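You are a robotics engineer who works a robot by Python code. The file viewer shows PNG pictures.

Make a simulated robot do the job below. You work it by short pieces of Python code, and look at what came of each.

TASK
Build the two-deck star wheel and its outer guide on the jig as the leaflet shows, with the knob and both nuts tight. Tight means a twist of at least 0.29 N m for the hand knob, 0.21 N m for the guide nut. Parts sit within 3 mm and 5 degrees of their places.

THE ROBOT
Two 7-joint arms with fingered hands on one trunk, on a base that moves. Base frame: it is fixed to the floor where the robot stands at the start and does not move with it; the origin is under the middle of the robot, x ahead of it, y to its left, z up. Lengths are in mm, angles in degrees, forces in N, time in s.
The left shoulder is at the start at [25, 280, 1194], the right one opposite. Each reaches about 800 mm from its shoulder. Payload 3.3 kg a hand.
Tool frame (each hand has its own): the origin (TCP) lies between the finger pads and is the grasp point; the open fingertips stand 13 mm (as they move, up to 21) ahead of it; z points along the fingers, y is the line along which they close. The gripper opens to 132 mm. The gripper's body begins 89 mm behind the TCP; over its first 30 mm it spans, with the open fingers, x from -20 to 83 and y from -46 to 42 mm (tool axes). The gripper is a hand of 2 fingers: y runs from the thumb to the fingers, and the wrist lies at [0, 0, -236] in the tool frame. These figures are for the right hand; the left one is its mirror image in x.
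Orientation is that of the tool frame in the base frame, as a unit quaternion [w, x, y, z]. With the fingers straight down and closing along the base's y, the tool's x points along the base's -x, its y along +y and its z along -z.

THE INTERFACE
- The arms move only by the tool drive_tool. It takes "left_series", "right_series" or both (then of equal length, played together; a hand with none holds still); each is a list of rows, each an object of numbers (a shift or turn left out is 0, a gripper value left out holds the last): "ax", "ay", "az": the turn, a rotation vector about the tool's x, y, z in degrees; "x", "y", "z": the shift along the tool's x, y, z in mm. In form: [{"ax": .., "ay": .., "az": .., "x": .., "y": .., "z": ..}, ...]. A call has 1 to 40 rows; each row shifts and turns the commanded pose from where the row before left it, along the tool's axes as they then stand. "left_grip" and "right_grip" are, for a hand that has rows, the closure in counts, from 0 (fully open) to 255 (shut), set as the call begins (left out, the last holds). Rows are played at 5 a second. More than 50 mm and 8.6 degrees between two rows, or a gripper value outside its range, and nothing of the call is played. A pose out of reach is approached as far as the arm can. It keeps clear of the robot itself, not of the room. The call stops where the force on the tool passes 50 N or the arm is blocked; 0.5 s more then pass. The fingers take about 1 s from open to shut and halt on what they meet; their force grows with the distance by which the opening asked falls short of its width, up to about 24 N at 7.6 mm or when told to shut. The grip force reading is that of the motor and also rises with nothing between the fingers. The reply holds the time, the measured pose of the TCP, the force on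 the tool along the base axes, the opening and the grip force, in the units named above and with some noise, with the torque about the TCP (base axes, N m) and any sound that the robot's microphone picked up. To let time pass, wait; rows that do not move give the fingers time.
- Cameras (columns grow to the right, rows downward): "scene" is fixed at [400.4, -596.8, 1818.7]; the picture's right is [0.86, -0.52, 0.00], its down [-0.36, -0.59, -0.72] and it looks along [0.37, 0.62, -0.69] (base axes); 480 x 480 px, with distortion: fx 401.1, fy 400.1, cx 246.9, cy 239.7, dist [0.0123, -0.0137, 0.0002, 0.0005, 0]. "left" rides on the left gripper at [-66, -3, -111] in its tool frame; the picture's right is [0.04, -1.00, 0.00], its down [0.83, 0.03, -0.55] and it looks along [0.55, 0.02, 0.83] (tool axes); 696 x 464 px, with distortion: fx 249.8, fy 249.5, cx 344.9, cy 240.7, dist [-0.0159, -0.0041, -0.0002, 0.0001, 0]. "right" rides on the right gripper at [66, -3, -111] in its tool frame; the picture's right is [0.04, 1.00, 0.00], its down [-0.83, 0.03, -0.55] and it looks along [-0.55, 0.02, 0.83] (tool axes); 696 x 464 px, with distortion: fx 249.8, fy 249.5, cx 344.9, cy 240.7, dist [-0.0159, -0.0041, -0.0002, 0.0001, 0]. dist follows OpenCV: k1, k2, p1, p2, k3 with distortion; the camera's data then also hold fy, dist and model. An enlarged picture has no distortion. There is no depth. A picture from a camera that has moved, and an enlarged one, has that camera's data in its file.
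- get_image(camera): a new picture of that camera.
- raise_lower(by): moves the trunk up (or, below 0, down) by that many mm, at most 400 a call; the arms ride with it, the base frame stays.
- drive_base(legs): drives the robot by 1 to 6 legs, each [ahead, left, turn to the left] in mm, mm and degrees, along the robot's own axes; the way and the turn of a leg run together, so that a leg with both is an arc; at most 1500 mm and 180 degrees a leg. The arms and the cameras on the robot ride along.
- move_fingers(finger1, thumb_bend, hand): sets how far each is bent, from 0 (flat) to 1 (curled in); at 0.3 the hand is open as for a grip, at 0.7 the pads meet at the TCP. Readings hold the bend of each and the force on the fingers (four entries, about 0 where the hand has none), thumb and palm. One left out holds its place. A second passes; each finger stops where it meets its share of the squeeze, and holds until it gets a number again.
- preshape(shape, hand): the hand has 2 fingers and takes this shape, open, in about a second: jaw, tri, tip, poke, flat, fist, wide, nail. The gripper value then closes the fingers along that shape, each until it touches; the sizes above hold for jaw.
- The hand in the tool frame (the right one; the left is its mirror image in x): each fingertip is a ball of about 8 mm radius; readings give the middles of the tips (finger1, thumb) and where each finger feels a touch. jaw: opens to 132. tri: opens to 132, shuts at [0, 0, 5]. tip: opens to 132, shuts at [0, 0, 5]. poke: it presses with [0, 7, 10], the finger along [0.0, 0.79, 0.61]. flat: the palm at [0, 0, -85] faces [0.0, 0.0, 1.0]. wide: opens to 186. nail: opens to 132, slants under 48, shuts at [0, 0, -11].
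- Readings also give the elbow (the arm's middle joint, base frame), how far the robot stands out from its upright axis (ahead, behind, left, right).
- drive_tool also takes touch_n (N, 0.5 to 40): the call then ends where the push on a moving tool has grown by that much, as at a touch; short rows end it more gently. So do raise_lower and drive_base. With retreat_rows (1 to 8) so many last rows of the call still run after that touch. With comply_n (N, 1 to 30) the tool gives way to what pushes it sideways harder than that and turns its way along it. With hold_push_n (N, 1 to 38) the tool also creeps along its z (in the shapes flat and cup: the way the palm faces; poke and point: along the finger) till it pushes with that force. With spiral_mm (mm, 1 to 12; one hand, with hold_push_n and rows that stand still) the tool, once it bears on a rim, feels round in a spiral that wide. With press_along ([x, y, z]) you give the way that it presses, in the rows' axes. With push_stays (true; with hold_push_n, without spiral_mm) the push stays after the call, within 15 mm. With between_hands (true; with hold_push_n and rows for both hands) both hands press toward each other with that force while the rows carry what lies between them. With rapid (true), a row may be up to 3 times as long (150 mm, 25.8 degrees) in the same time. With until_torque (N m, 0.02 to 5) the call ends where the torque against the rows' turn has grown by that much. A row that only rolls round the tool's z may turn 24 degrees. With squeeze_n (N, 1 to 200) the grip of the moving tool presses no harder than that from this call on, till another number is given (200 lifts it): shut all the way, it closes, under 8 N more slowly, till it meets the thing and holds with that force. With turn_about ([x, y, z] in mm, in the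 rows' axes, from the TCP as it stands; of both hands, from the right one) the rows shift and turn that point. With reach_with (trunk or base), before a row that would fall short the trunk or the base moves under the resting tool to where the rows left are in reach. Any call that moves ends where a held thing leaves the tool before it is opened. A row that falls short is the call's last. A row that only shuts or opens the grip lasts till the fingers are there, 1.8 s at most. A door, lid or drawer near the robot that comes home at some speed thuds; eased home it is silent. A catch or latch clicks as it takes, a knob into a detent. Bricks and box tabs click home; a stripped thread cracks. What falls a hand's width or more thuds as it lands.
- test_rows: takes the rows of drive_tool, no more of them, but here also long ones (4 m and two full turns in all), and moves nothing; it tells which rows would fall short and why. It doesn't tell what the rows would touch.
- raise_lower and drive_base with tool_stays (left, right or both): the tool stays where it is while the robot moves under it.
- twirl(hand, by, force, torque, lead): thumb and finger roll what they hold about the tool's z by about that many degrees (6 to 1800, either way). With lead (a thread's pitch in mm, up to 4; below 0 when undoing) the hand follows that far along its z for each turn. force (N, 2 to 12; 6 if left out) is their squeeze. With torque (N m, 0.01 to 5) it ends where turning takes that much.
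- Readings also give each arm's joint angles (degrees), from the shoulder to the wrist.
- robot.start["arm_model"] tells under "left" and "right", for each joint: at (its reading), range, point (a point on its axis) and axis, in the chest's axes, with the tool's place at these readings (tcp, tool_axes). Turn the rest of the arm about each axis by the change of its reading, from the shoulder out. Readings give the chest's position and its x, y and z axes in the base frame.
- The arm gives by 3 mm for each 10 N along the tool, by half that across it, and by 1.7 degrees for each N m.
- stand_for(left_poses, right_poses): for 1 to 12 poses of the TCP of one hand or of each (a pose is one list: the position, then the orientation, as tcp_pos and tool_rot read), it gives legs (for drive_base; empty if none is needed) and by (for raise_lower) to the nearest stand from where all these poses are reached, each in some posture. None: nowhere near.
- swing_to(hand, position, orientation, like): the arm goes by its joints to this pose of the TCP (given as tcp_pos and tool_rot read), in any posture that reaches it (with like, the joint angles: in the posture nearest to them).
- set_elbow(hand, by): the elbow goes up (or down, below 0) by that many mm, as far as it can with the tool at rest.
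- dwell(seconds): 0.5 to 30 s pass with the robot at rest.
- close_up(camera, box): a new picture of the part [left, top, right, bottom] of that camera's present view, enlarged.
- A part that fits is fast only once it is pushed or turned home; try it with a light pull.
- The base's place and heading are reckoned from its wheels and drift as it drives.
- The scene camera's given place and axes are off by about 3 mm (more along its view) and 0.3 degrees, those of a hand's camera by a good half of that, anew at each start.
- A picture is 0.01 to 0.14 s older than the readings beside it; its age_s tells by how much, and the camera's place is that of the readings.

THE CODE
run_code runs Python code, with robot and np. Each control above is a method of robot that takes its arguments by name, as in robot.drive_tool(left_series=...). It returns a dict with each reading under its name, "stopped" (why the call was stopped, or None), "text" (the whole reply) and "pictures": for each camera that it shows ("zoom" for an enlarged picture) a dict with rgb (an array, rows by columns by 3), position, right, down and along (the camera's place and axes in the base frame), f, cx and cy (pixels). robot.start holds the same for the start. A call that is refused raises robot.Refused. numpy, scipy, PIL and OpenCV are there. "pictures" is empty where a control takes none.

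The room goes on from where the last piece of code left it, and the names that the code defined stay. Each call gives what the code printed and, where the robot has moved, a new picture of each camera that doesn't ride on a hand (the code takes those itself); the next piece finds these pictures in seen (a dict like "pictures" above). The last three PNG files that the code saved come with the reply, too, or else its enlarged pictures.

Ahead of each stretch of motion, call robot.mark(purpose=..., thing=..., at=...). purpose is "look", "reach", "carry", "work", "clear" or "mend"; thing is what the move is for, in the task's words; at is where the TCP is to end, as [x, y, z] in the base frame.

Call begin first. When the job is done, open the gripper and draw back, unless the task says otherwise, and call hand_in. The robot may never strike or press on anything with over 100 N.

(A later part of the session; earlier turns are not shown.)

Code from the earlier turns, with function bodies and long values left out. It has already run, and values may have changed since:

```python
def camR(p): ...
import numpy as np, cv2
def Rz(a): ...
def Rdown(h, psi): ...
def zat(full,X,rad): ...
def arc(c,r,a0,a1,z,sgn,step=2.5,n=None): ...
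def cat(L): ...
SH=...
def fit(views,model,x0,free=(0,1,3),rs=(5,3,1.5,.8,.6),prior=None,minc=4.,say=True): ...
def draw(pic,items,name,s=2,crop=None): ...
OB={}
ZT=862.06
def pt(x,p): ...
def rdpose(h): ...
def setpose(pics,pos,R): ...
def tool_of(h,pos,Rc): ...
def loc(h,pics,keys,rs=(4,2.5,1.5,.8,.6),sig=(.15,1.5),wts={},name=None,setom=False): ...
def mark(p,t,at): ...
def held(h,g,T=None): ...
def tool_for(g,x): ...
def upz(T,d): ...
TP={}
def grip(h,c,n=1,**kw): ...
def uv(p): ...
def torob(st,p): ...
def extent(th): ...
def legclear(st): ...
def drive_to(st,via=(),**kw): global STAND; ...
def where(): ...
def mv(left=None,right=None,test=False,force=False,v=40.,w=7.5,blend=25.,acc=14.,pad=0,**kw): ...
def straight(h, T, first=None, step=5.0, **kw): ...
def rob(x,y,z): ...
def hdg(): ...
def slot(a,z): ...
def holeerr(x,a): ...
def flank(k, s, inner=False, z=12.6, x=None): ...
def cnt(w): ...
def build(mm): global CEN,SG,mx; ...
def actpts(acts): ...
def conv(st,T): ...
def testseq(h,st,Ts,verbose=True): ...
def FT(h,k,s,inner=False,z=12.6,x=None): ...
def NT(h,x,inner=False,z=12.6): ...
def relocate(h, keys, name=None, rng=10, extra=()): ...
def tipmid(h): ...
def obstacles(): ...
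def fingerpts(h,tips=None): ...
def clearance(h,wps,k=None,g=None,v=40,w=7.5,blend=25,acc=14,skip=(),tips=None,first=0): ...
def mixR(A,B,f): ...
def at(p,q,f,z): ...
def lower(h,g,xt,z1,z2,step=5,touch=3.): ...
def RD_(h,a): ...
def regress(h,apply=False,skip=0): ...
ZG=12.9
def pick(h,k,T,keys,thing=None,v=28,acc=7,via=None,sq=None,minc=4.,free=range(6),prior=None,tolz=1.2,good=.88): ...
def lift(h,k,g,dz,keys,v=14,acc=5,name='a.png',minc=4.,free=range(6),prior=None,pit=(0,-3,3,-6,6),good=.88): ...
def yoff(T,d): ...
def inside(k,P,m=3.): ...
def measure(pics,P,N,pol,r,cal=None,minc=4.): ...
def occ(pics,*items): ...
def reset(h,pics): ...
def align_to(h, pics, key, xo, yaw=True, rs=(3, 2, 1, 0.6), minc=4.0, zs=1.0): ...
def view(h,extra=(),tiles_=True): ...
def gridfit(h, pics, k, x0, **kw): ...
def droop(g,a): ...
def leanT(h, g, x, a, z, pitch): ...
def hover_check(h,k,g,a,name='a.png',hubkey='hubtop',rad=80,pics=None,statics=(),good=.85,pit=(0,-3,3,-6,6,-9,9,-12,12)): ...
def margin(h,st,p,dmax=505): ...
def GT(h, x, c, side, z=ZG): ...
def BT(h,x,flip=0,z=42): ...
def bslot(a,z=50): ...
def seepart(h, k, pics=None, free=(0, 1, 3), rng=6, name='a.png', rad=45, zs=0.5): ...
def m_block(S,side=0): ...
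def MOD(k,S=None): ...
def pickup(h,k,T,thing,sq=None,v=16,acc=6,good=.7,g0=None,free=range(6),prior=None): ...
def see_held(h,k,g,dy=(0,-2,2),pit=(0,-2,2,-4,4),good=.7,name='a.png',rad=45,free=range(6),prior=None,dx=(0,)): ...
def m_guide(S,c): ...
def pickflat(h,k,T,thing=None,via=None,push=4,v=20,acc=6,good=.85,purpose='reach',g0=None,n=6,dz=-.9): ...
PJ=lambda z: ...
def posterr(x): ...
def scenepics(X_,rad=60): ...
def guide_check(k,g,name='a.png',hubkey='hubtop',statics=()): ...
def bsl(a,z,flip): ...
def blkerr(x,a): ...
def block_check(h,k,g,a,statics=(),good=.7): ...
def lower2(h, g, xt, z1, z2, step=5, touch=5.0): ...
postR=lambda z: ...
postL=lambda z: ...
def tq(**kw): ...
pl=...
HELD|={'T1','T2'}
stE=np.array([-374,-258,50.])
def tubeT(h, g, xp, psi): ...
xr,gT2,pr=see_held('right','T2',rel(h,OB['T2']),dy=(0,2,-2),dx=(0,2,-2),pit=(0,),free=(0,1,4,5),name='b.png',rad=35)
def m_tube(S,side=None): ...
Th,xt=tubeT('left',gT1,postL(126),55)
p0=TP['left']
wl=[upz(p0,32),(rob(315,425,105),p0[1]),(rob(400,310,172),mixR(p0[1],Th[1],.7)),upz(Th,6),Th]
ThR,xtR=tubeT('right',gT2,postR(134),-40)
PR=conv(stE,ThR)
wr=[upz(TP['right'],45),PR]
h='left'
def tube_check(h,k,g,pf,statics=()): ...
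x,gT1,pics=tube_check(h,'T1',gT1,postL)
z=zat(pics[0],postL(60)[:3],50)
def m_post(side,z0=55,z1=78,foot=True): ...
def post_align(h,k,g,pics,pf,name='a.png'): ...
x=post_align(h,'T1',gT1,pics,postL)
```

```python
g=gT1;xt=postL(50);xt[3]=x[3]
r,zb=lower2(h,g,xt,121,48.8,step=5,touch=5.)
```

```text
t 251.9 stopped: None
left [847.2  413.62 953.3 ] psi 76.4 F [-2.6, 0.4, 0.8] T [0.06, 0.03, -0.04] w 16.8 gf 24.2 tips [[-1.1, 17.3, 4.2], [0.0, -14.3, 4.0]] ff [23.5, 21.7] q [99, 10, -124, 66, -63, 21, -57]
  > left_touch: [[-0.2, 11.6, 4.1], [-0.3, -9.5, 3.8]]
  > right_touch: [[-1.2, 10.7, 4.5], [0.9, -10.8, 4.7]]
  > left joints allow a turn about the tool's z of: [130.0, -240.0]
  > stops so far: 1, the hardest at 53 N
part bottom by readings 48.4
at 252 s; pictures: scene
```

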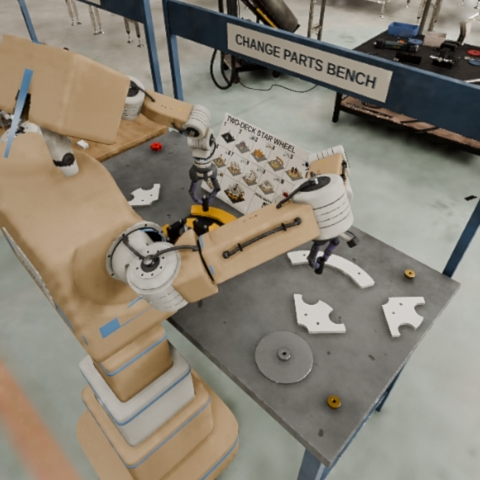

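```python
OB['T1']=postL(50)
pics=view(h);z=zat(pics[0],postL(80)[:3],45);from PIL import Image
Image.fromarray(z['rgb']).save('b.png')
U=upz(TP[h],46);Pk=(rob(370,380,140),Rdown(h,hdg()+70))
mark('clear','spacer tube',Pk[0])
grip(h,cnt(42));HELD.discard('T1')
mv(left=[U,Pk],v=36,acc=12,quiet=True)
mark('carry','spacer tube',tubeT('right',gT2,postR(50),-40)[0][0])
print(legclear(stE),-228-extent(50))
drive_to(stE)
h='right'
x,gT2,pics=tube_check(h,'T2',gT2,postR)
draw(pics[0],[(MOD('T2'),x),(MOD('GY'),OB['GY']),(MOD('hubtop'),OB['hub'])],'a.png',s=2)
```

```text
t 253.1 stopped: None
left [847.49 412.92 954.1 ] psi 76.3 F [0.2, -0.4, 0.4] T [0.01, -0.01, 0.01] w 42.9 gf 0.0 tips [[-0.3, 29.5, 4.6], [0.1, -29.9, 5.4]] ff [0.0, 0.1] q [99, 10, -124, 66, -63, 21, -57]
  > left_mean force: [-0.86, 0.71, 0.71]
  > right_mean force: [-0.03, 0.15, -0.26]
  > right_touch: [[-0.8, 10.9, 4.2], [0.9, -10.6, 4.1]]
  > left joints allow a turn about the tool's z of: [130.0, -240.0]
  > stops so far: 1, the hardest at 53 N
152.10448198029104 -350.47496935450545
[[-115.9, -149.2, 53.37]] now at [-370.77 -259.8    49.23]
t 259.1 stopped: None
left [ 244.13  432.89 1000.5 ] psi 134.4 F [0.4, 0.2, -0.3] T [-0.02, 0.0, -0.01] w 42.8 gf 0.0 tips [[-0.3, 29.5, 4.6], [0.1, -29.9, 5.4]] ff [0.1, 0.0] q [113, 52, -125, 106, -70, 8, -59]
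right [ 899.11  226.96 1036.9 ] psi -27.2 F [0.4, 0.1, -0.3] T [0.0, 0.04, 0.01] w 19.3 gf 24.3 tips [[-0.2, 15.6, 4.1], [0.4, -16.2, 3.2]] ff [20.8, 20.8] q [109, 28, -121, 76, -72, 22, -41]
  > right_touch: [[-0.1, 11.3, 3.4], [0.5, -10.9, 3.9]]
  > stops so far: 1, the hardest at 53 N
fit [897.75 228.17 995.16  50.89  -0.49  -0.04] inl 64/74 start (0, 0, 0, 0) above bench 133.10 origin in tool [-0.63 -1.25 42.37]
at 259 s; pictures: scene, b.png, a.png
```

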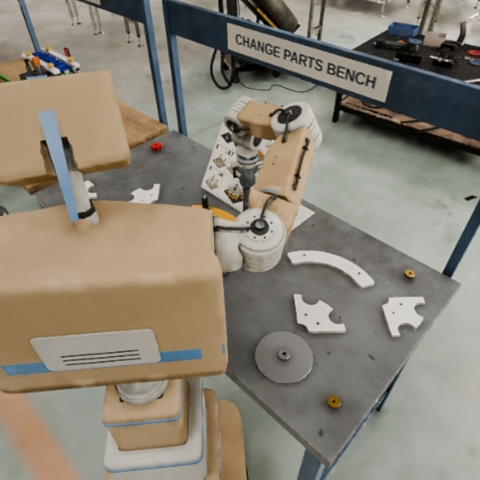

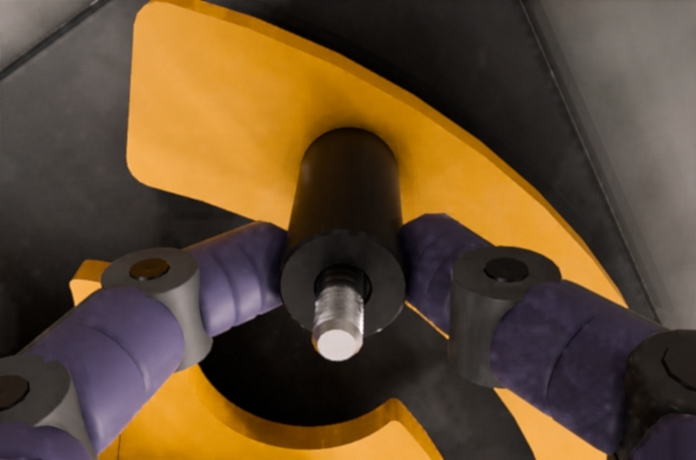

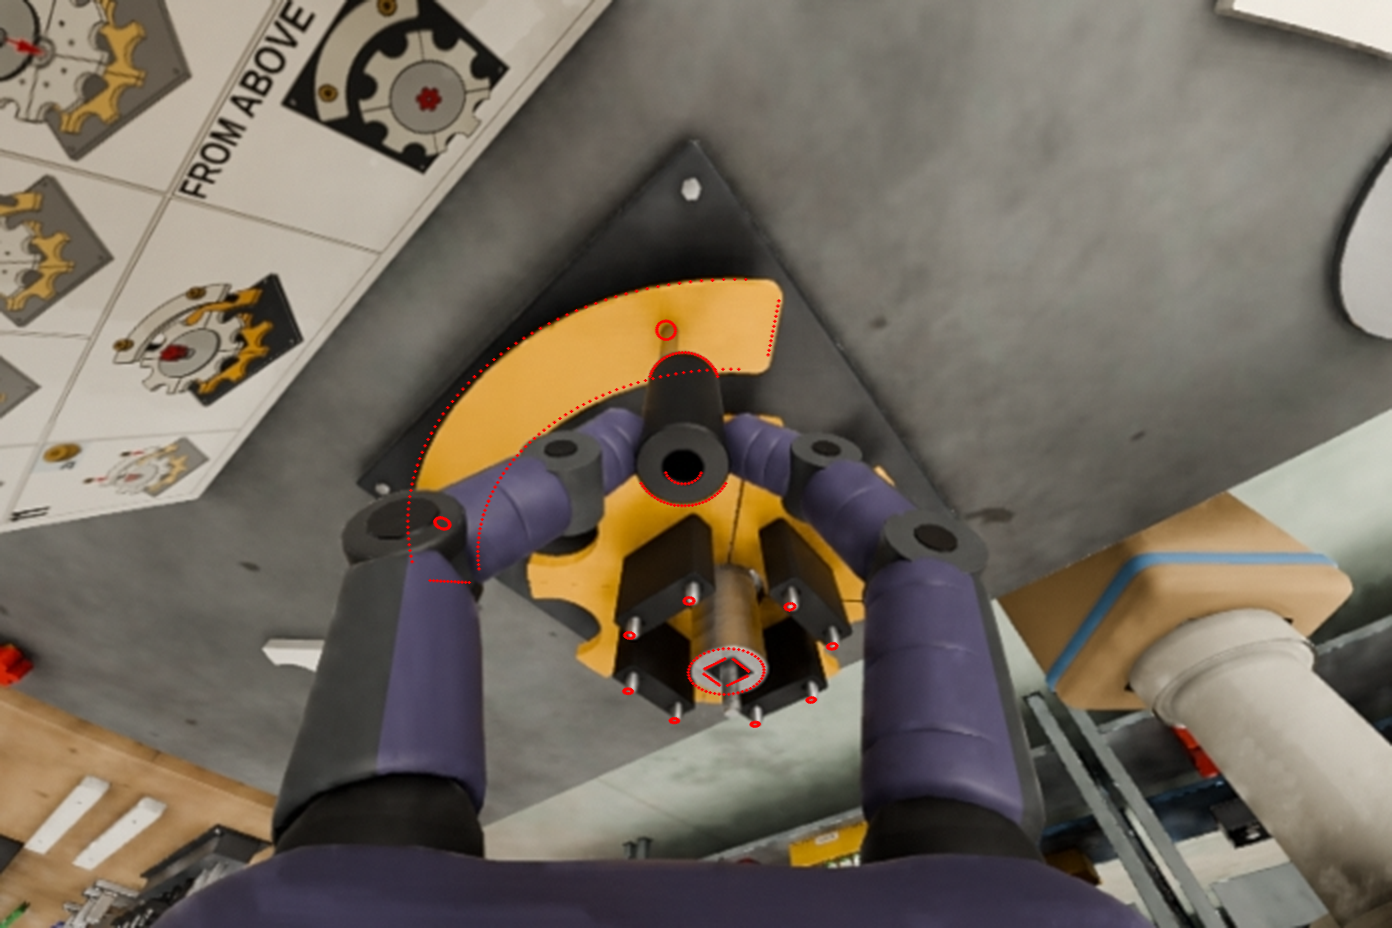

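```python
O=loc(h,pics,['GY','hubtop','plate'],rs=(4,2.5,1.5,.8,.6),sig=(.3,4),setom=True,name='b.png');TP['left']=rdpose('left');print(where())
x=post_align(h,'T2',gT2,pics,postR)
```

```text
loc right [ 900.26  228.51 1037.23] psi -27.01 lean [-1.26  0.39] | -readings [ 1.74  2.03 -0.28] [-0.02  0.21  0.11] | -planned [ 1.74  2.03 -0.28] | {'GY': (70, 0.45), 'hubtop': (198, 0.16), 'plate': (112, 0.05)}
OM [-2.64 -2.67 -0.81]
[-368.26 -259.33   49.34]
fit [717.63 284.11 901.38  16.06   0.     0.  ] n 85/204 inl 48 med 0.208
guide hole - nominal [ 0.17  0.22 -0.68]
fit [892.68 240.61 911.38   0.     0.     0.  ] n 40/48 inl 34 med 0.074
post - nominal [-1.49  0.54 -0.68]
tube bottom off the post [  6.65 -10.42] top [  6.53 -10.72] height 133.504606181648
at 259 s; pictures: b.png, a.png
```

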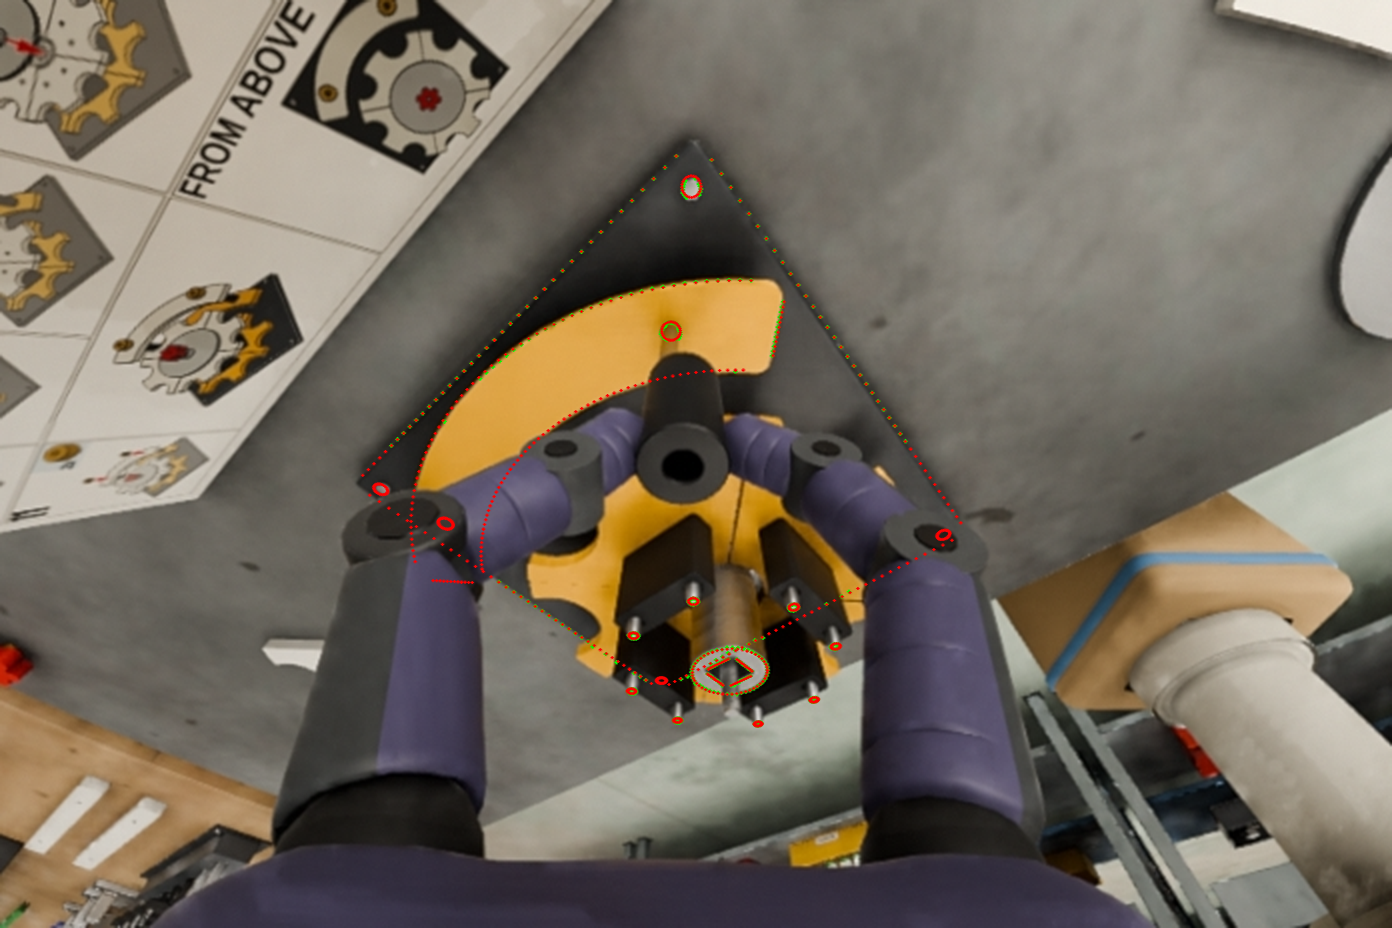

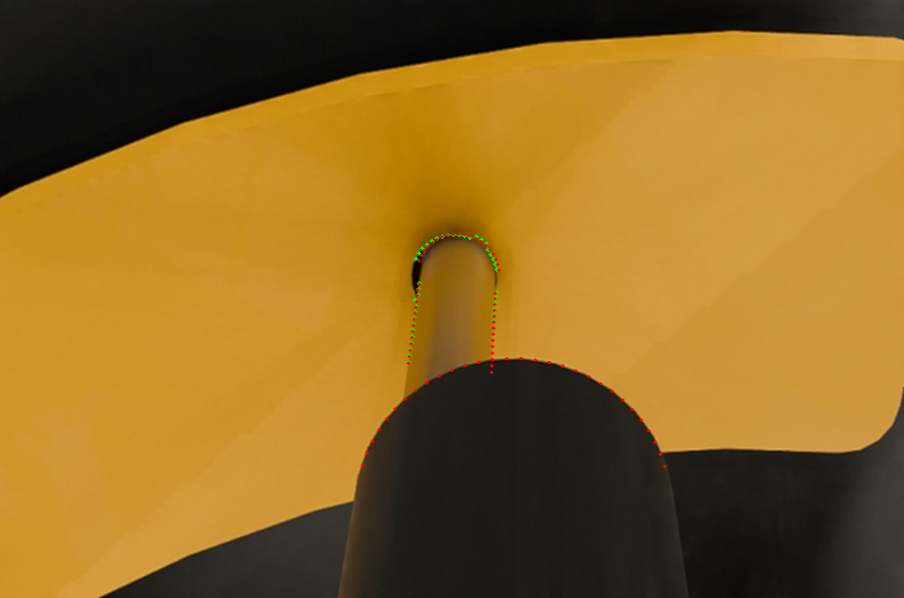

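```python
g=gT2;xt=postR(123);xt[3]=x[3]
r=straight(h,tool_for(g,xt),step=7)
x,gT2,pics=tube_check(h,'T2',gT2,postR)
x=post_align(h,'T2',gT2,pics,postR)
xh,Oh=fit(pics,MOD('hubtop'),OB['hub'],free=(0,1,3),rs=(3,2,1,.6));print(xh-OB['hub'])
xh,Oh=fit(pics,MOD('plate'),OB['plate'],free=(0,1,2,3),rs=(3,2,1,.6));print(xh-OB['plate'])
```

```text
t 260.6 stopped: None
right [ 896.01  240.07 1027.7 ] psi -27.2 F [0.9, 0.9, -0.4] T [0.0, 0.05, 0.03] w 19.3 gf 23.6 tips [[-0.2, 15.6, 4.1], [0.4, -16.2, 3.2]] ff [20.9, 20.8] q [108, 25, -121, 73, -71, 22, -41]
  > right_touch: [[-1.1, 10.9, 4.0], [1.0, -11.4, 4.5]]
  > right joints allow a turn about the tool's z of: [220.0, -140.0]
  > stops so far: 1, the hardest at 53 N
fit [894.91 241.31 986.03  50.9   -0.39  -0.09] inl 63/74 start (0, 0, 0, -2) above bench 123.97 origin in tool [-0.62 -1.26 42.3 ]
fit [719.07 284.22 904.83  16.39   0.     0.  ] n 93/204 inl 46 med 0.256
guide hole - nominal [1.87 1.35 2.77]
fit [894.7  241.13 914.83   0.     0.     0.  ] n 48/48 inl 43 med 0.098
post - nominal [0.53 1.06 2.77]
tube bottom off the post [0.21 0.18] top [-0.07 -0.04] height 121.20240116695868
fit [722.81 284.55 892.06  15.3    0.     0.  ] n 194/200 inl 64 med 0.342
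[ 4.51 -1.55  0.    0.02  0.    0.  ]
fit [718.85 286.12 862.63  15.28   0.     0.  ] n 121/256 inl 87 med 0.069
[ 0.99 -0.05  0.57 -0.04  0.    0.  ]
at 261 s; pictures: scene, a.png
```

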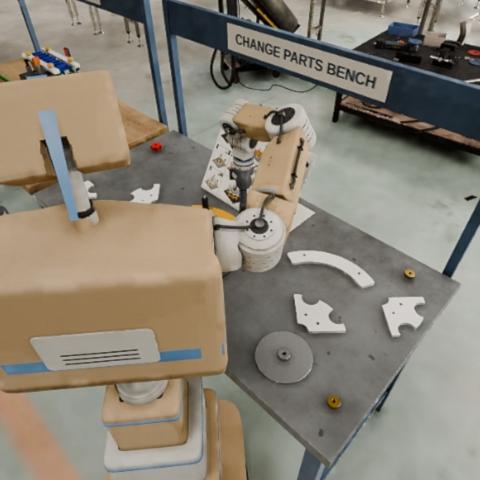

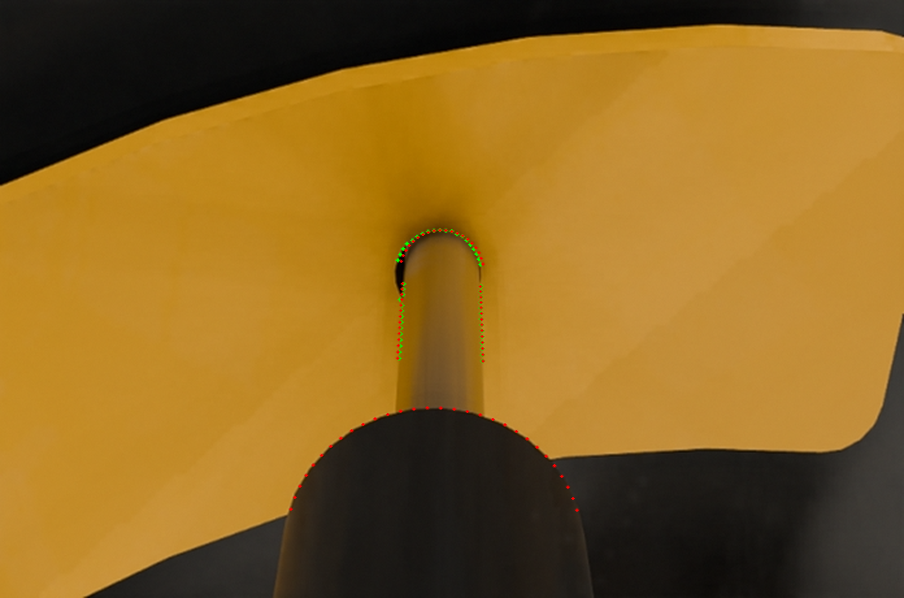

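```python
def post_align(h,k,g,pics,pf,name='a.png',dz=0):
    x=held(h,g);ph=pf(50+dz)[:3]
    z=zat(pics[0],pf(62)[:3],30);setpose([z],pics[0]['position'],camR(pics[0]));z['caps']=pics[0]['caps'];z['occ']=pics[0].get('occ',[])
    c=pics[0]['position']-ph;M=m_post(np.degrees(np.arctan2(c[1],c[0])));xp,Op=fit([z],M,np.r_[ph,0,0,0],free=(0,1),rs=(2.5,1.5,1,.6),minc=1.5)
    print('post - nominal',xp[:3]-pf(50)[:3]);draw(z,[(M,xp,Op[0]),(MOD(k),x)],name,s=1.3)
    d=pf(50)[:3]-xp[:3];TP[h]=(TP[h][0]+d,TP[h][1]);setpose(pics,pics[0]['position']+d,camR(pics[0]));x=held(h,g)
    print('tube bottom off the post',x[:2]-pf(0)[:2],'top',pt(x,[0,0,50])[:2]-pf(0)[:2],'height',x[2]-ZT);return x
x,gT2,pics=tube_check(h,'T2',gT2,postR)
x=post_align(h,'T2',gT2,pics,postR)
xh,Oh=fit(pics,MOD('hubtop'),OB['hub'],free=(0,1,2,3),rs=(3,2,1,.6));print(xh-OB['hub'])
xh,Oh=fit(pics,MOD('plate'),OB['plate'],free=(0,1,3),rs=(3,2,1,.6));print(xh-OB['plate'])
```

```text
fit [894.91 241.3  986.05  50.9   -0.38  -0.08] inl 63/74 start (0, -1, 0, 0) above bench 123.99 origin in tool [-0.61 -1.26 42.28]
fit [893.98 241.45 912.06   0.     0.     0.  ] n 48/48 inl 44 med 0.050
post - nominal [-0.19  1.38  0.  ]
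tube bottom off the post [ 0.93 -0.15] top [ 0.67 -0.36] height 123.98760222942803
fit [718.52 285.91 891.55  15.32   0.     0.  ] n 199/200 inl 146 med 0.130
[ 0.22 -0.19 -0.51  0.03  0.    0.  ]
fit [719.65 285.64 862.06  15.28   0.     0.  ] n 120/256 inl 96 med 0.044
[ 1.78 -0.53  0.   -0.04  0.    0.  ]
at 261 s; pictures: a.png
```

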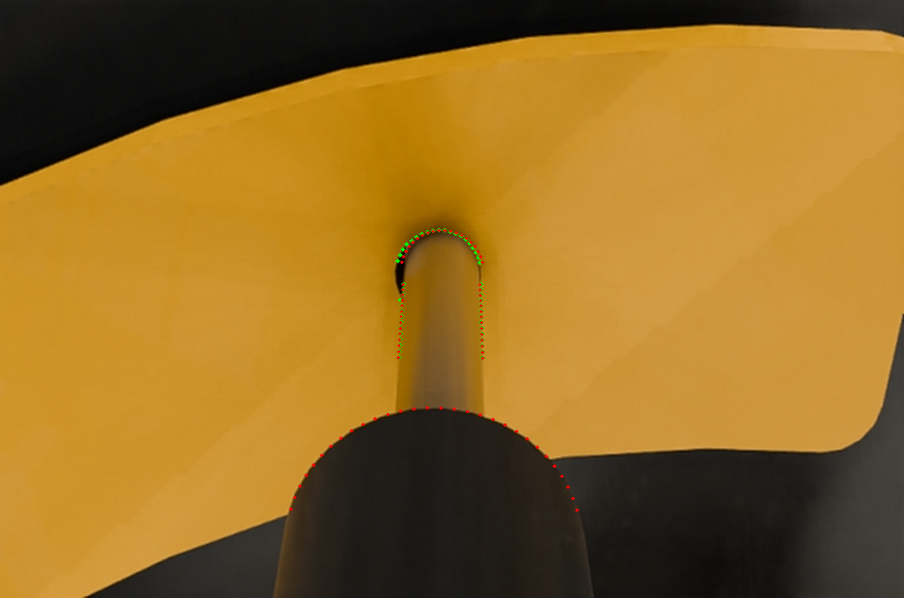

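```python
g=gT2;xt=postR(50);xt[3]=x[3];xt[:2]+=[.35,-.15]
r,zb=lower2(h,g,xt,120,48.8,step=5,touch=5.)
pics=view(h);z=zat(pics[0],postR(80)[:3],45);Image.fromarray(z['rgb']).save('a.png')
```

```text
t 264.4 stopped: None
right [895.22 240.98 953.3 ] psi -27.3 F [-2.2, -0.5, 1.0] T [0.01, 0.0, -0.01] w 19.4 gf 24.0 tips [[-0.2, 15.6, 4.1], [-0.1, -14.9, 3.0]] ff [22.0, 20.7] q [98, 23, -122, 68, -64, 18, -42]
  > right_touch: [[-0.8, 12.4, 3.8], [1.0, -10.0, 3.5]]
  > right joints allow a turn about the tool's z of: [230.0, -140.0]
  > stops so far: 1, the hardest at 53 N
part bottom by readings 49.0
at 264 s; pictures: scene, a.png
```

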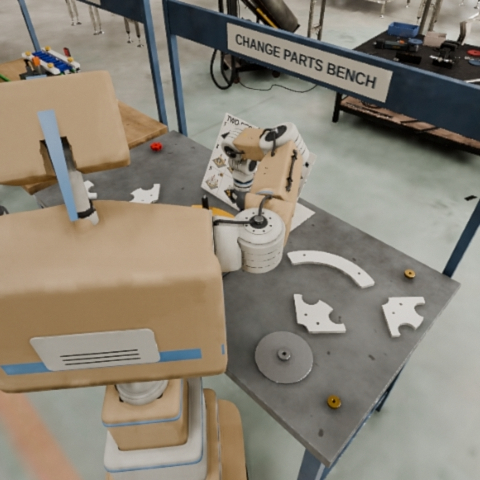

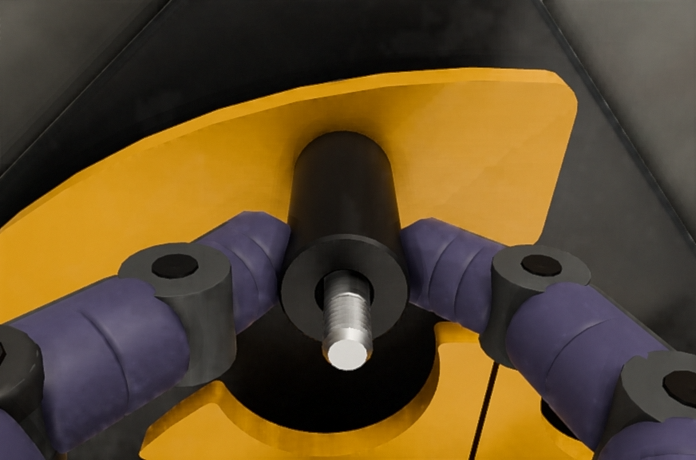

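```python
OB['T2']=postR(50);print(ZG,flank('W2',1)[2])
U=upz(TP[h],46)
for s in(1,-1):
    T=FT(h,'W2',s,z=ZG);P=FT(h,'W2',s,z=ZG,x=slot(-90,100))
    print(s,torob(where(),uv(T[0])),torob(where(),uv(P[0])))
    wp=[U,(rob(400,-520,125),mixR(U[1],T[1],.5)),upz(T,50)]
    print(tq(right=wp+[T,upz(T,45),(rob(310,-590,85),T[1]),(rob(370,-400,150),T[1]),upz(P,35),upz(P,18),P],v=48,w=8))
T=FT(h,'W1',1,z=ZG);P=FT(h,'W1',1,z=ZG,x=slot(0,100));print(torob(where(),uv(T[0])),torob(where(),uv(P[0])))
print(tq(right=[U,(rob(350,-420,125),mixR(U[1],T[1],.5)),upz(T,50),T,upz(T,45),(rob(310,-460,100),T[1]),(rob(400,-300,160),T[1]),upz(P,40),upz(P,18),P],v=48,w=8))
```

```text
12.9 92.84110783811919
1 [ 147.78 -730.19] [ 386.31 -172.28]
(True, '33 rows; every row is in reach')
-1 [ 129.02 -708.44] [ 367.59 -150.51]
(True, '34 rows; every row is in reach')
[ 167.2  -459.51] [ 498.76 -160.39]
(True, '28 rows; every row is in reach')
at 264 s; pictures: scene
```

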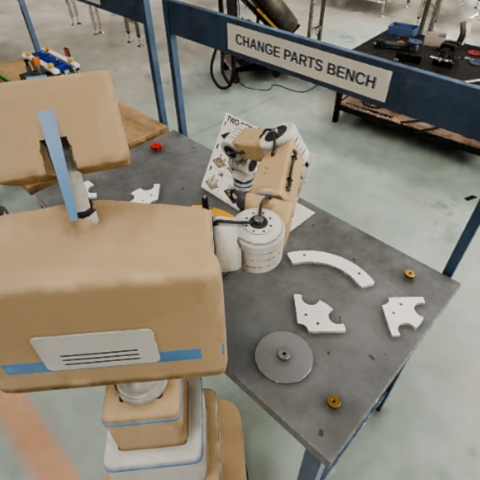

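```python
T=FT(h,'W2',1,z=ZG)
wp=[U,(rob(400,-520,125),mixR(U[1],T[1],.5)),upz(T,48)]
mark('clear','spacer tube',U[0])
grip(h,cnt(40));HELD.discard('T2')
mark('reach','white segment',T[0])
r=mv(right=wp,v=42,acc=12,right_grip=cnt(110))
pics=seepart(h,'W2',rad=110)
```

```text
t 265.6 stopped: None
right [895.12 240.78 952.7 ] psi -27.3 F [-0.6, 0.3, 0.0] T [-0.01, 0.02, 0.02] w 39.9 gf 0.0 tips [[-0.3, 27.9, 5.6], [0.6, -28.2, 5.6]] ff [0.1, 0.0] q [98, 23, -122, 68, -64, 18, -42]
  > left_mean force: [0.13, 0.31, -0.16]
  > right_mean force: [-0.84, -0.44, 0.02]
  > right joints allow a turn about the tool's z of: [230.0, -140.0]
  > stops so far: 1, the hardest at 53 N
19 rows t 270.5 stopped: None
right [1156.55 -241.35  920.5 ] psi -44.0 F [0.0, -0.4, -0.2] T [0.02, 0.01, 0.01] w 109.1 gf 0.1 tips [[-0.3, 62.8, 4.6], [1.0, -64.7, 4.8]] ff [0.0, 0.1] q [96, 90, -128, 52, -64, 19, -105]
  > right joints allow a turn about the tool's z of: [270.0, -60.0]
  > stops so far: 1, the hardest at 53 N
W2 [1119.89 -168.18  861.89  -74.74    0.      0.  ] inl 173/196 moved [ 0.08  0.59 -0.17 -0.1   0.    0.  ]
at 271 s; pictures: scene, a.png
```

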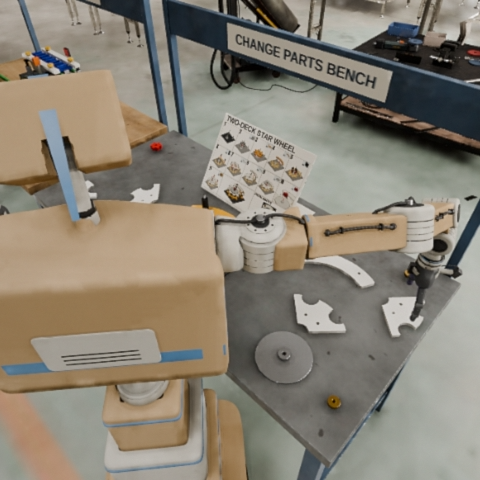

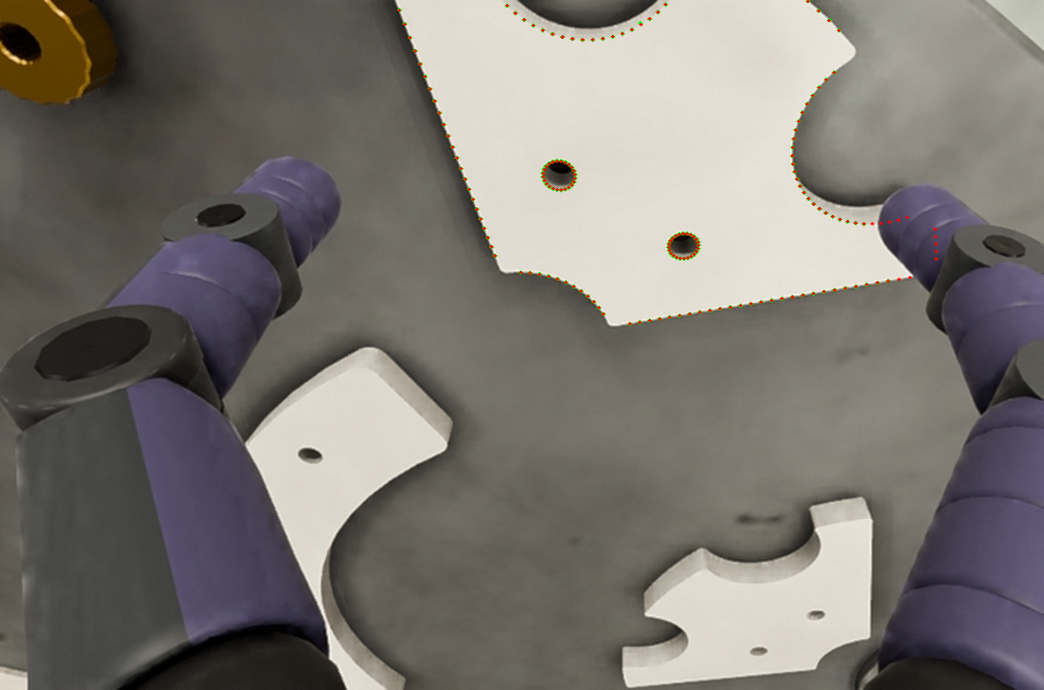

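```python
zn=zat(pics[0],pt(OB['N2'],[0,0,8]),25);setpose([zn],pics[0]['position'],camR(pics[0]));ZN2=zn
Image.fromarray(zn['rgb']).save('b.png')
T=FT(h,'W2',1,z=ZG)
x,gW2,pics=pickflat(h,'W2',T,thing='white segment')
g=gW2;p0=TP[h];Th=tool_for(g,slot(-90,119))
wp=[upz(p0,40),(rob(290,-600,85),p0[1]),(rob(365,-420,150),p0[1]),upz(Th,20),Th]
clearance(h,wp[:-1],'W2',droop(g,-5),first=3);clearance(h,wp[:-1],'W2',droop(g,5),first=3);print(tq(right=wp,v=34,acc=7))
```

```text
6 rows t 272.2 stopped: None
right [1153.27 -240.4   872.6 ] psi -44.0 F [-0.5, -0.3, 1.4] T [-0.02, 0.03, 0.01] w 109.1 gf 0.0 tips [[-0.3, 62.8, 4.6], [1.0, -64.7, 4.8]] ff [0.3, 0.0] q [76, 86, -124, 54, -46, 25, -93]
  > right joints allow a turn about the tool's z of: [270.0, -80.0]
  > stops so far: 1, the hardest at 53 N
t 275.0 stopped: None
right [1153.06 -240.9   873.1 ] psi -44.0 F [1.1, 0.4, 6.6] T [-0.17, 0.13, 0.05] w 82.2 gf 24.2 tips [[-1.0, 48.5, 5.6], [-0.1, -52.7, 4.5]] ff [27.7, 21.7] q [75, 86, -124, 53, -46, 26, -93]
  > left_mean force: [0.25, 0.07, -0.18]
  > right_mean force: [-0.28, -0.12, 4.13]
  > right_touch: [[-0.4, 46.2, 6.7], [0.8, -48.3, 3.7]]
  > right joints allow a turn about the tool's z of: [270.0, -80.0]
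  > stops so far: 1, the hardest at 53 N
fit [1121.43 -166.77  861.68  -74.78   -0.16    0.01] inl 132/153 start (0, 0, 0, 0) above bench -0.38 origin in tool [-74.22 -30.97  12.16]
TCP over the underside 12.5
clearance {'fingers': (39.2, 'pin', 59), 'part': (23.6, 'stud', 59)}
clearance {'fingers': (39.2, 'pin', 59), 'part': (23.4, 'stud', 59)}
(True, '26 rows; every row is in reach')
at 275 s; pictures: scene, b.png, a.png
```

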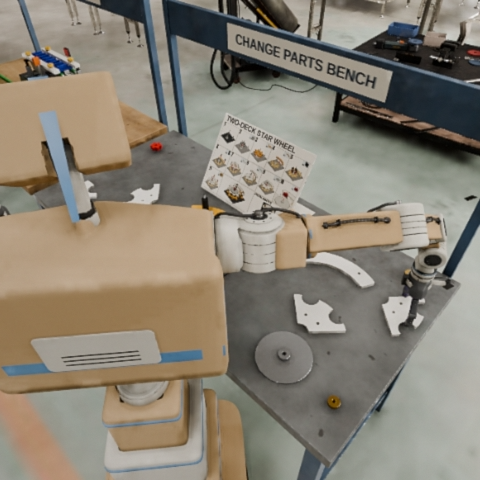

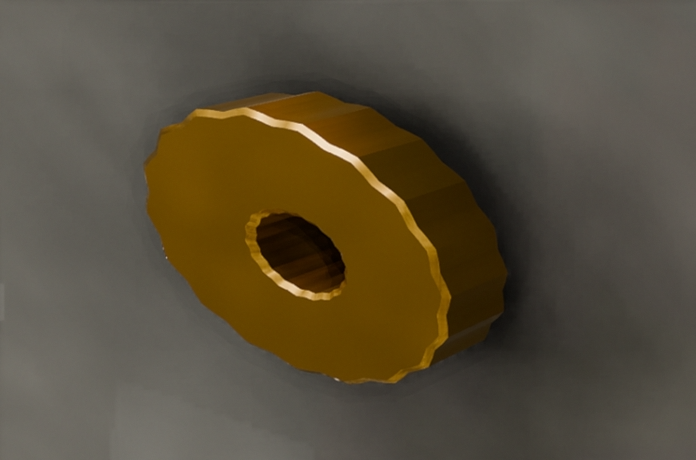

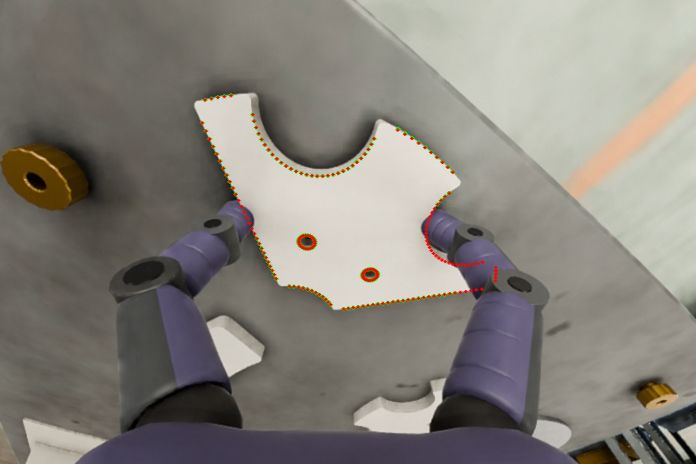

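```python
mark('carry','white segment',tool_for(g,slot(-90,100))[0])
r=mv(right=[upz(p0,38),(rob(300,-580,70),p0[1])],v=30,acc=6)
x,gW2,pics=see_held(h,'W2',g,good=.85,rad=110)
```

```text
14 rows t 278.9 stopped: None
right [1084.6   -38.52  931.1 ] psi -44.0 F [-0.2, -0.2, -1.6] T [-0.01, 0.01, -0.01] w 82.0 gf 23.9 tips [[-1.0, 48.5, 5.6], [-0.1, -52.7, 4.5]] ff [22.2, 21.5] q [88, 77, -106, 80, -72, 3, -68]
  > right_touch: [[0.7, 44.7, 4.9], [1.2, -47.8, 4.4]]
  > right joints allow a turn about the tool's z of: [240.0, -110.0]
  > stops so far: 1, the hardest at 53 N
fit [1052.97   34.96  915.67  -75.02   -1.87    0.87] inl 119/147 start (0, 0, 0, 0) above bench 53.61 origin in tool [-73.54 -31.38  15.25]
at 279 s; pictures: scene, a.png
```

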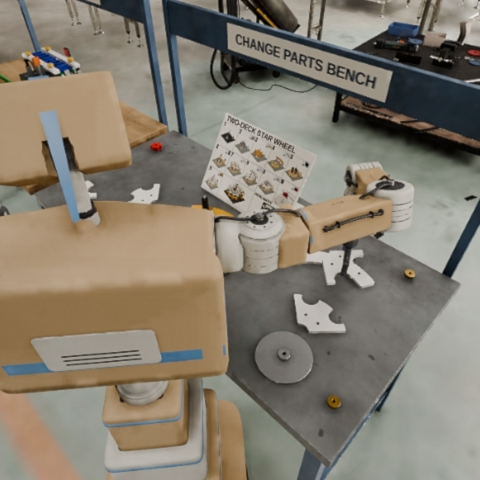

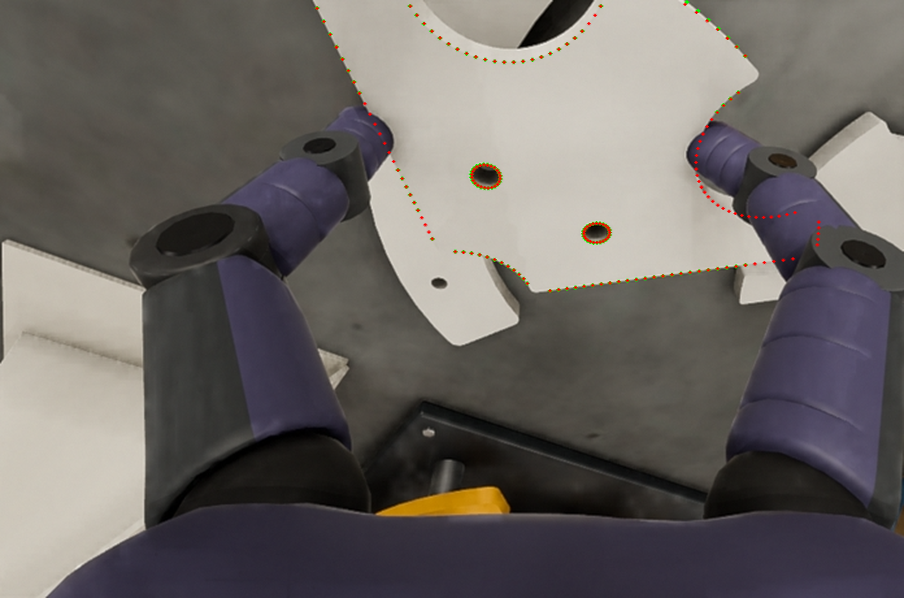

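```python
g=gW2;p0=TP[h];Th=tool_for(g,slot(-90,119))
wp=[(rob(360,-400,148),mixR(p0[1],Th[1],.6)),(rob(380,-225,146),Th[1]),Th]
c1=clearance(h,wp,'W2',droop(g,-3),first=3);c2=clearance(h,wp,'W2',droop(g,3),first=3)
assert min(c1,c2)>7
r=mv(right=wp,v=32,acc=7)
x,gW2,pics=hover_check(h,'W2',g,-90,pit=(0,-2,2,-4,4))
```

```text
clearance {'fingers': (25.0, 'pin', 59), 'part': (11.5, 'pin', 59)}
clearance {'fingers': (25.0, 'pin', 59), 'part': (8.4, 'boss', 59)}
19 rows t 283.5 stopped: None
right [751.14 214.81 992.4 ] psi -43.7 F [0.1, 0.0, -0.9] T [0.03, -0.01, -0.01] w 82.1 gf 24.1 tips [[-1.0, 48.5, 5.6], [-0.1, -52.7, 4.5]] ff [22.1, 21.4] q [103, 20, -112, 100, -69, 8, 8]
  > right_touch: [[0.2, 43.7, 5.5], [1.8, -48.2, 4.2]]
  > right joints allow a turn about the tool's z of: [170.0, -190.0]
  > stops so far: 1, the hardest at 53 N
fit [719.33 287.59 978.98 -74.85  -0.92   0.51] inl 128/150 start (0, 0, 0, -2) above bench 116.92 origin in tool [-73.34 -31.73  16.35]
fit [718.4  287.34 892.43  15.32   0.     0.  ] n 108/200 inl 63 med 0.180
  shift [-0.1  -1.24 -0.37]
holes (radial, across, height): [  0.07   0.79 117.68] [ -0.05   0.8  117.3 ] pitch -0.9 roll 0.5
at 284 s; pictures: scene, a.png
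```

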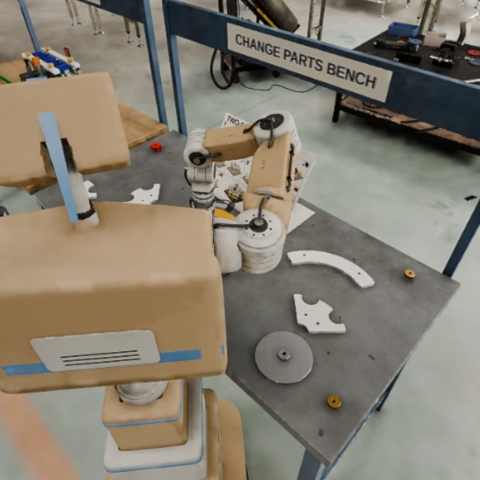

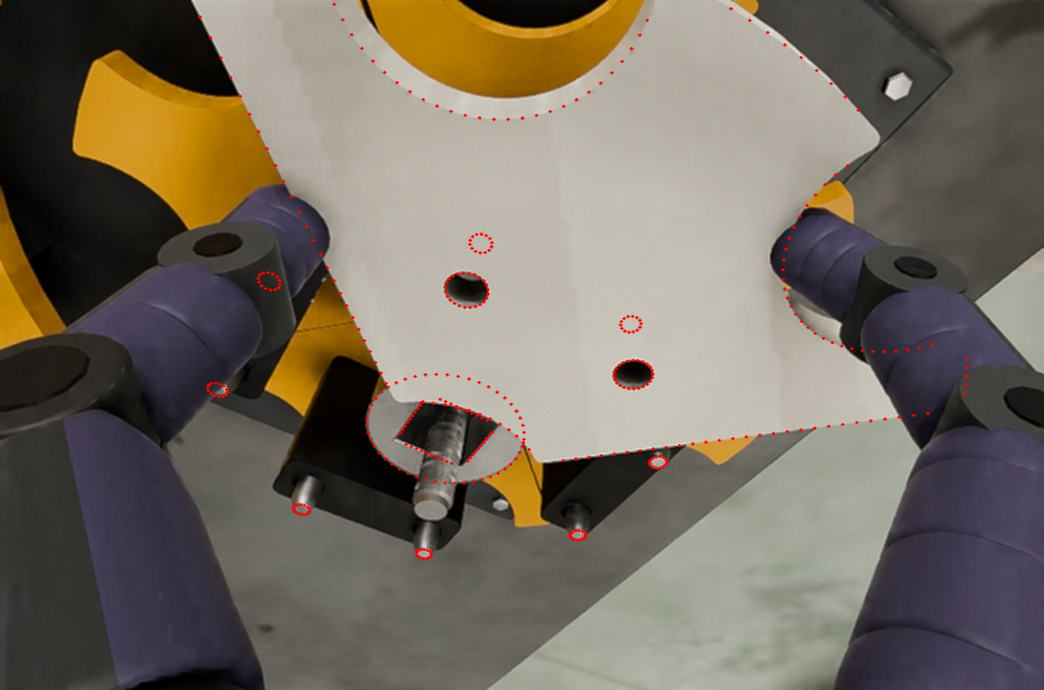

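```python
g=gW2
r,zb=lower2(h,g,slot(-90,100),112.5,98.8,step=3.5,touch=5.)
x,g_,pics=hover_check(h,'W2',g,-90,pit=(0,-2,2,-4,4))
```

```text
t 285.1 stopped: None
right [750.71 212.71 973.4 ] psi -43.8 F [-0.4, -0.1, 3.3] T [0.02, -0.03, -0.04] w 81.5 gf 24.1 tips [[-1.0, 48.5, 5.6], [-0.1, -52.7, 4.5]] ff [22.4, 21.7] q [100, 21, -112, 101, -67, 4, 7]
  > right_touch: [[-0.2, 43.8, 5.1], [1.3, -47.9, 3.7]]
  > right joints allow a turn about the tool's z of: [170.0, -190.0]
  > stops so far: 1, the hardest at 53 N
part bottom by readings 99.0
fit [717.71 286.42 963.03 -74.66   1.3   -0.43] inl 123/147 start (-2, 0, 0, 2) above bench 100.97 origin in tool [-73.51 -31.82  14.15]
fit [717.51 287.04 891.59  15.32   0.     0.  ] n 160/200 inl 125 med 0.095
  shift [ 0.79 -0.94  0.47]
holes (radial, across, height): [ 0.62  0.05 99.96] [  0.64   0.06 100.28] pitch 1.3 roll -0.4
at 285 s; pictures: scene, a.png
```

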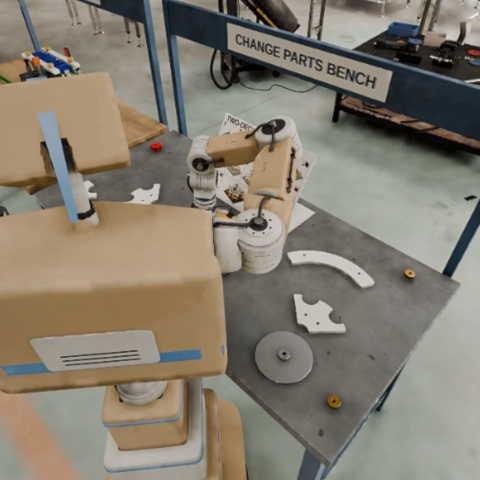

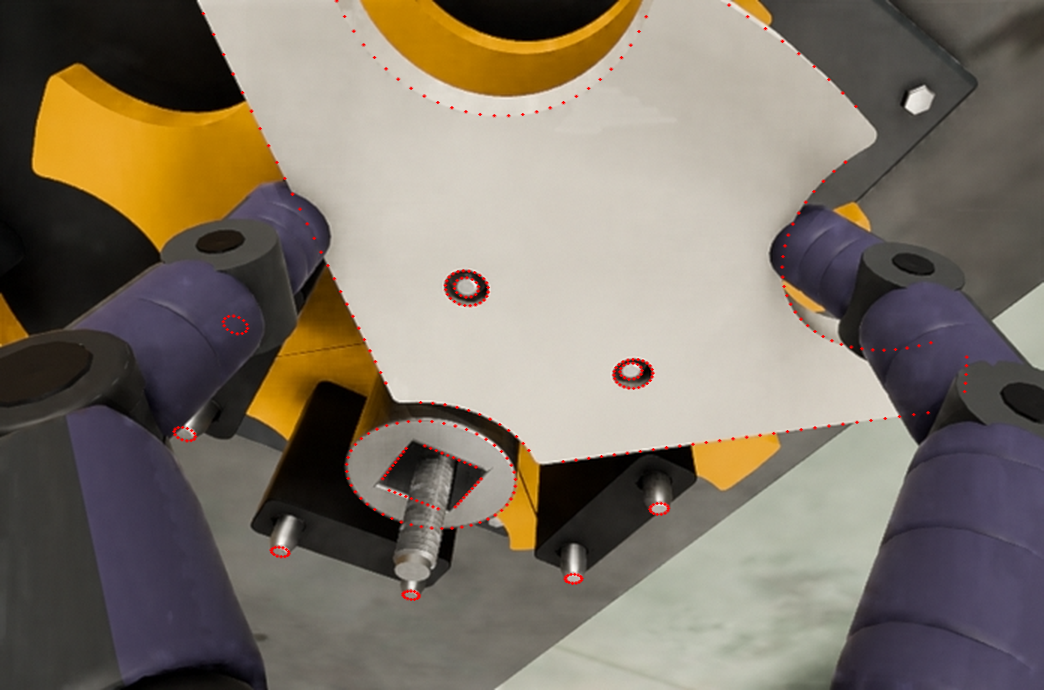

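```python
U=upz(TP[h],40)
mark('clear','white segment',U[0])
r=grip(h,cnt(103),n=3);HELD.discard('W2')
OB['W2']=slot(-90,100)
def rest_check(h,k,a,name='a.png',pics=None,statics=()):
    pics=pics or view(h);reset(h,pics);occ(pics);x,g_,Oy=gridfit(h,pics,k,slot(a,100),dy=(0,-2,2),pit=(0,-3,3,-6,6),good=.85)
    occ(pics,(k,x),*[(s,OB[s]) for s in statics]);OB['hub'][3],Oh_=align_to(h,pics,'hubtop',OB['hub']);x=held(h,g_);holeerr(x,a)
    z=zat(pics[0],pt(x,[60,0,0]),90);setpose([z],pics[0]['position'],camR(pics[0]));draw(z,[(MOD(k),x),(MOD('hubtop'),OB['hub'])],name,s=1.5);return x
x=rest_check(h,'W2',-90)
```

```text
t 286.6 stopped: None
right [750.09 211.22 972.7 ] psi -43.8 F [-0.1, 0.0, 0.0] T [0.0, 0.0, 0.0] w 103.6 gf 0.1 tips [[-0.3, 59.8, 4.4], [-0.7, -60.3, 5.2]] ff [0.0, 0.1] q [100, 21, -112, 101, -67, 4, 7]
  > left_mean force: [-0.02, -0.11, 0.01]
  > right_mean force: [-0.07, 0.11, 0.82]
  > right joints allow a turn about the tool's z of: [170.0, -190.0]
  > stops so far: 1, the hardest at 53 N
fit [719.4  287.87 973.1  -74.89   8.62  -2.86] inl 57/80 start (-2, 0, 0, -6) above bench 111.04 origin in tool [-74.42 -34.34   3.75]
fit [717.97 286.14 892.53  15.18   0.     0.  ] n 127/200 inl 96 med 0.093
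  shift [ 0.33 -0.04 -0.47]
holes (radial, across, height): [ -2.08   1.73 100.78] [ -1.82   1.78 102.87] pitch 8.6 roll -2.9
at 287 s; pictures: scene, a.png
```

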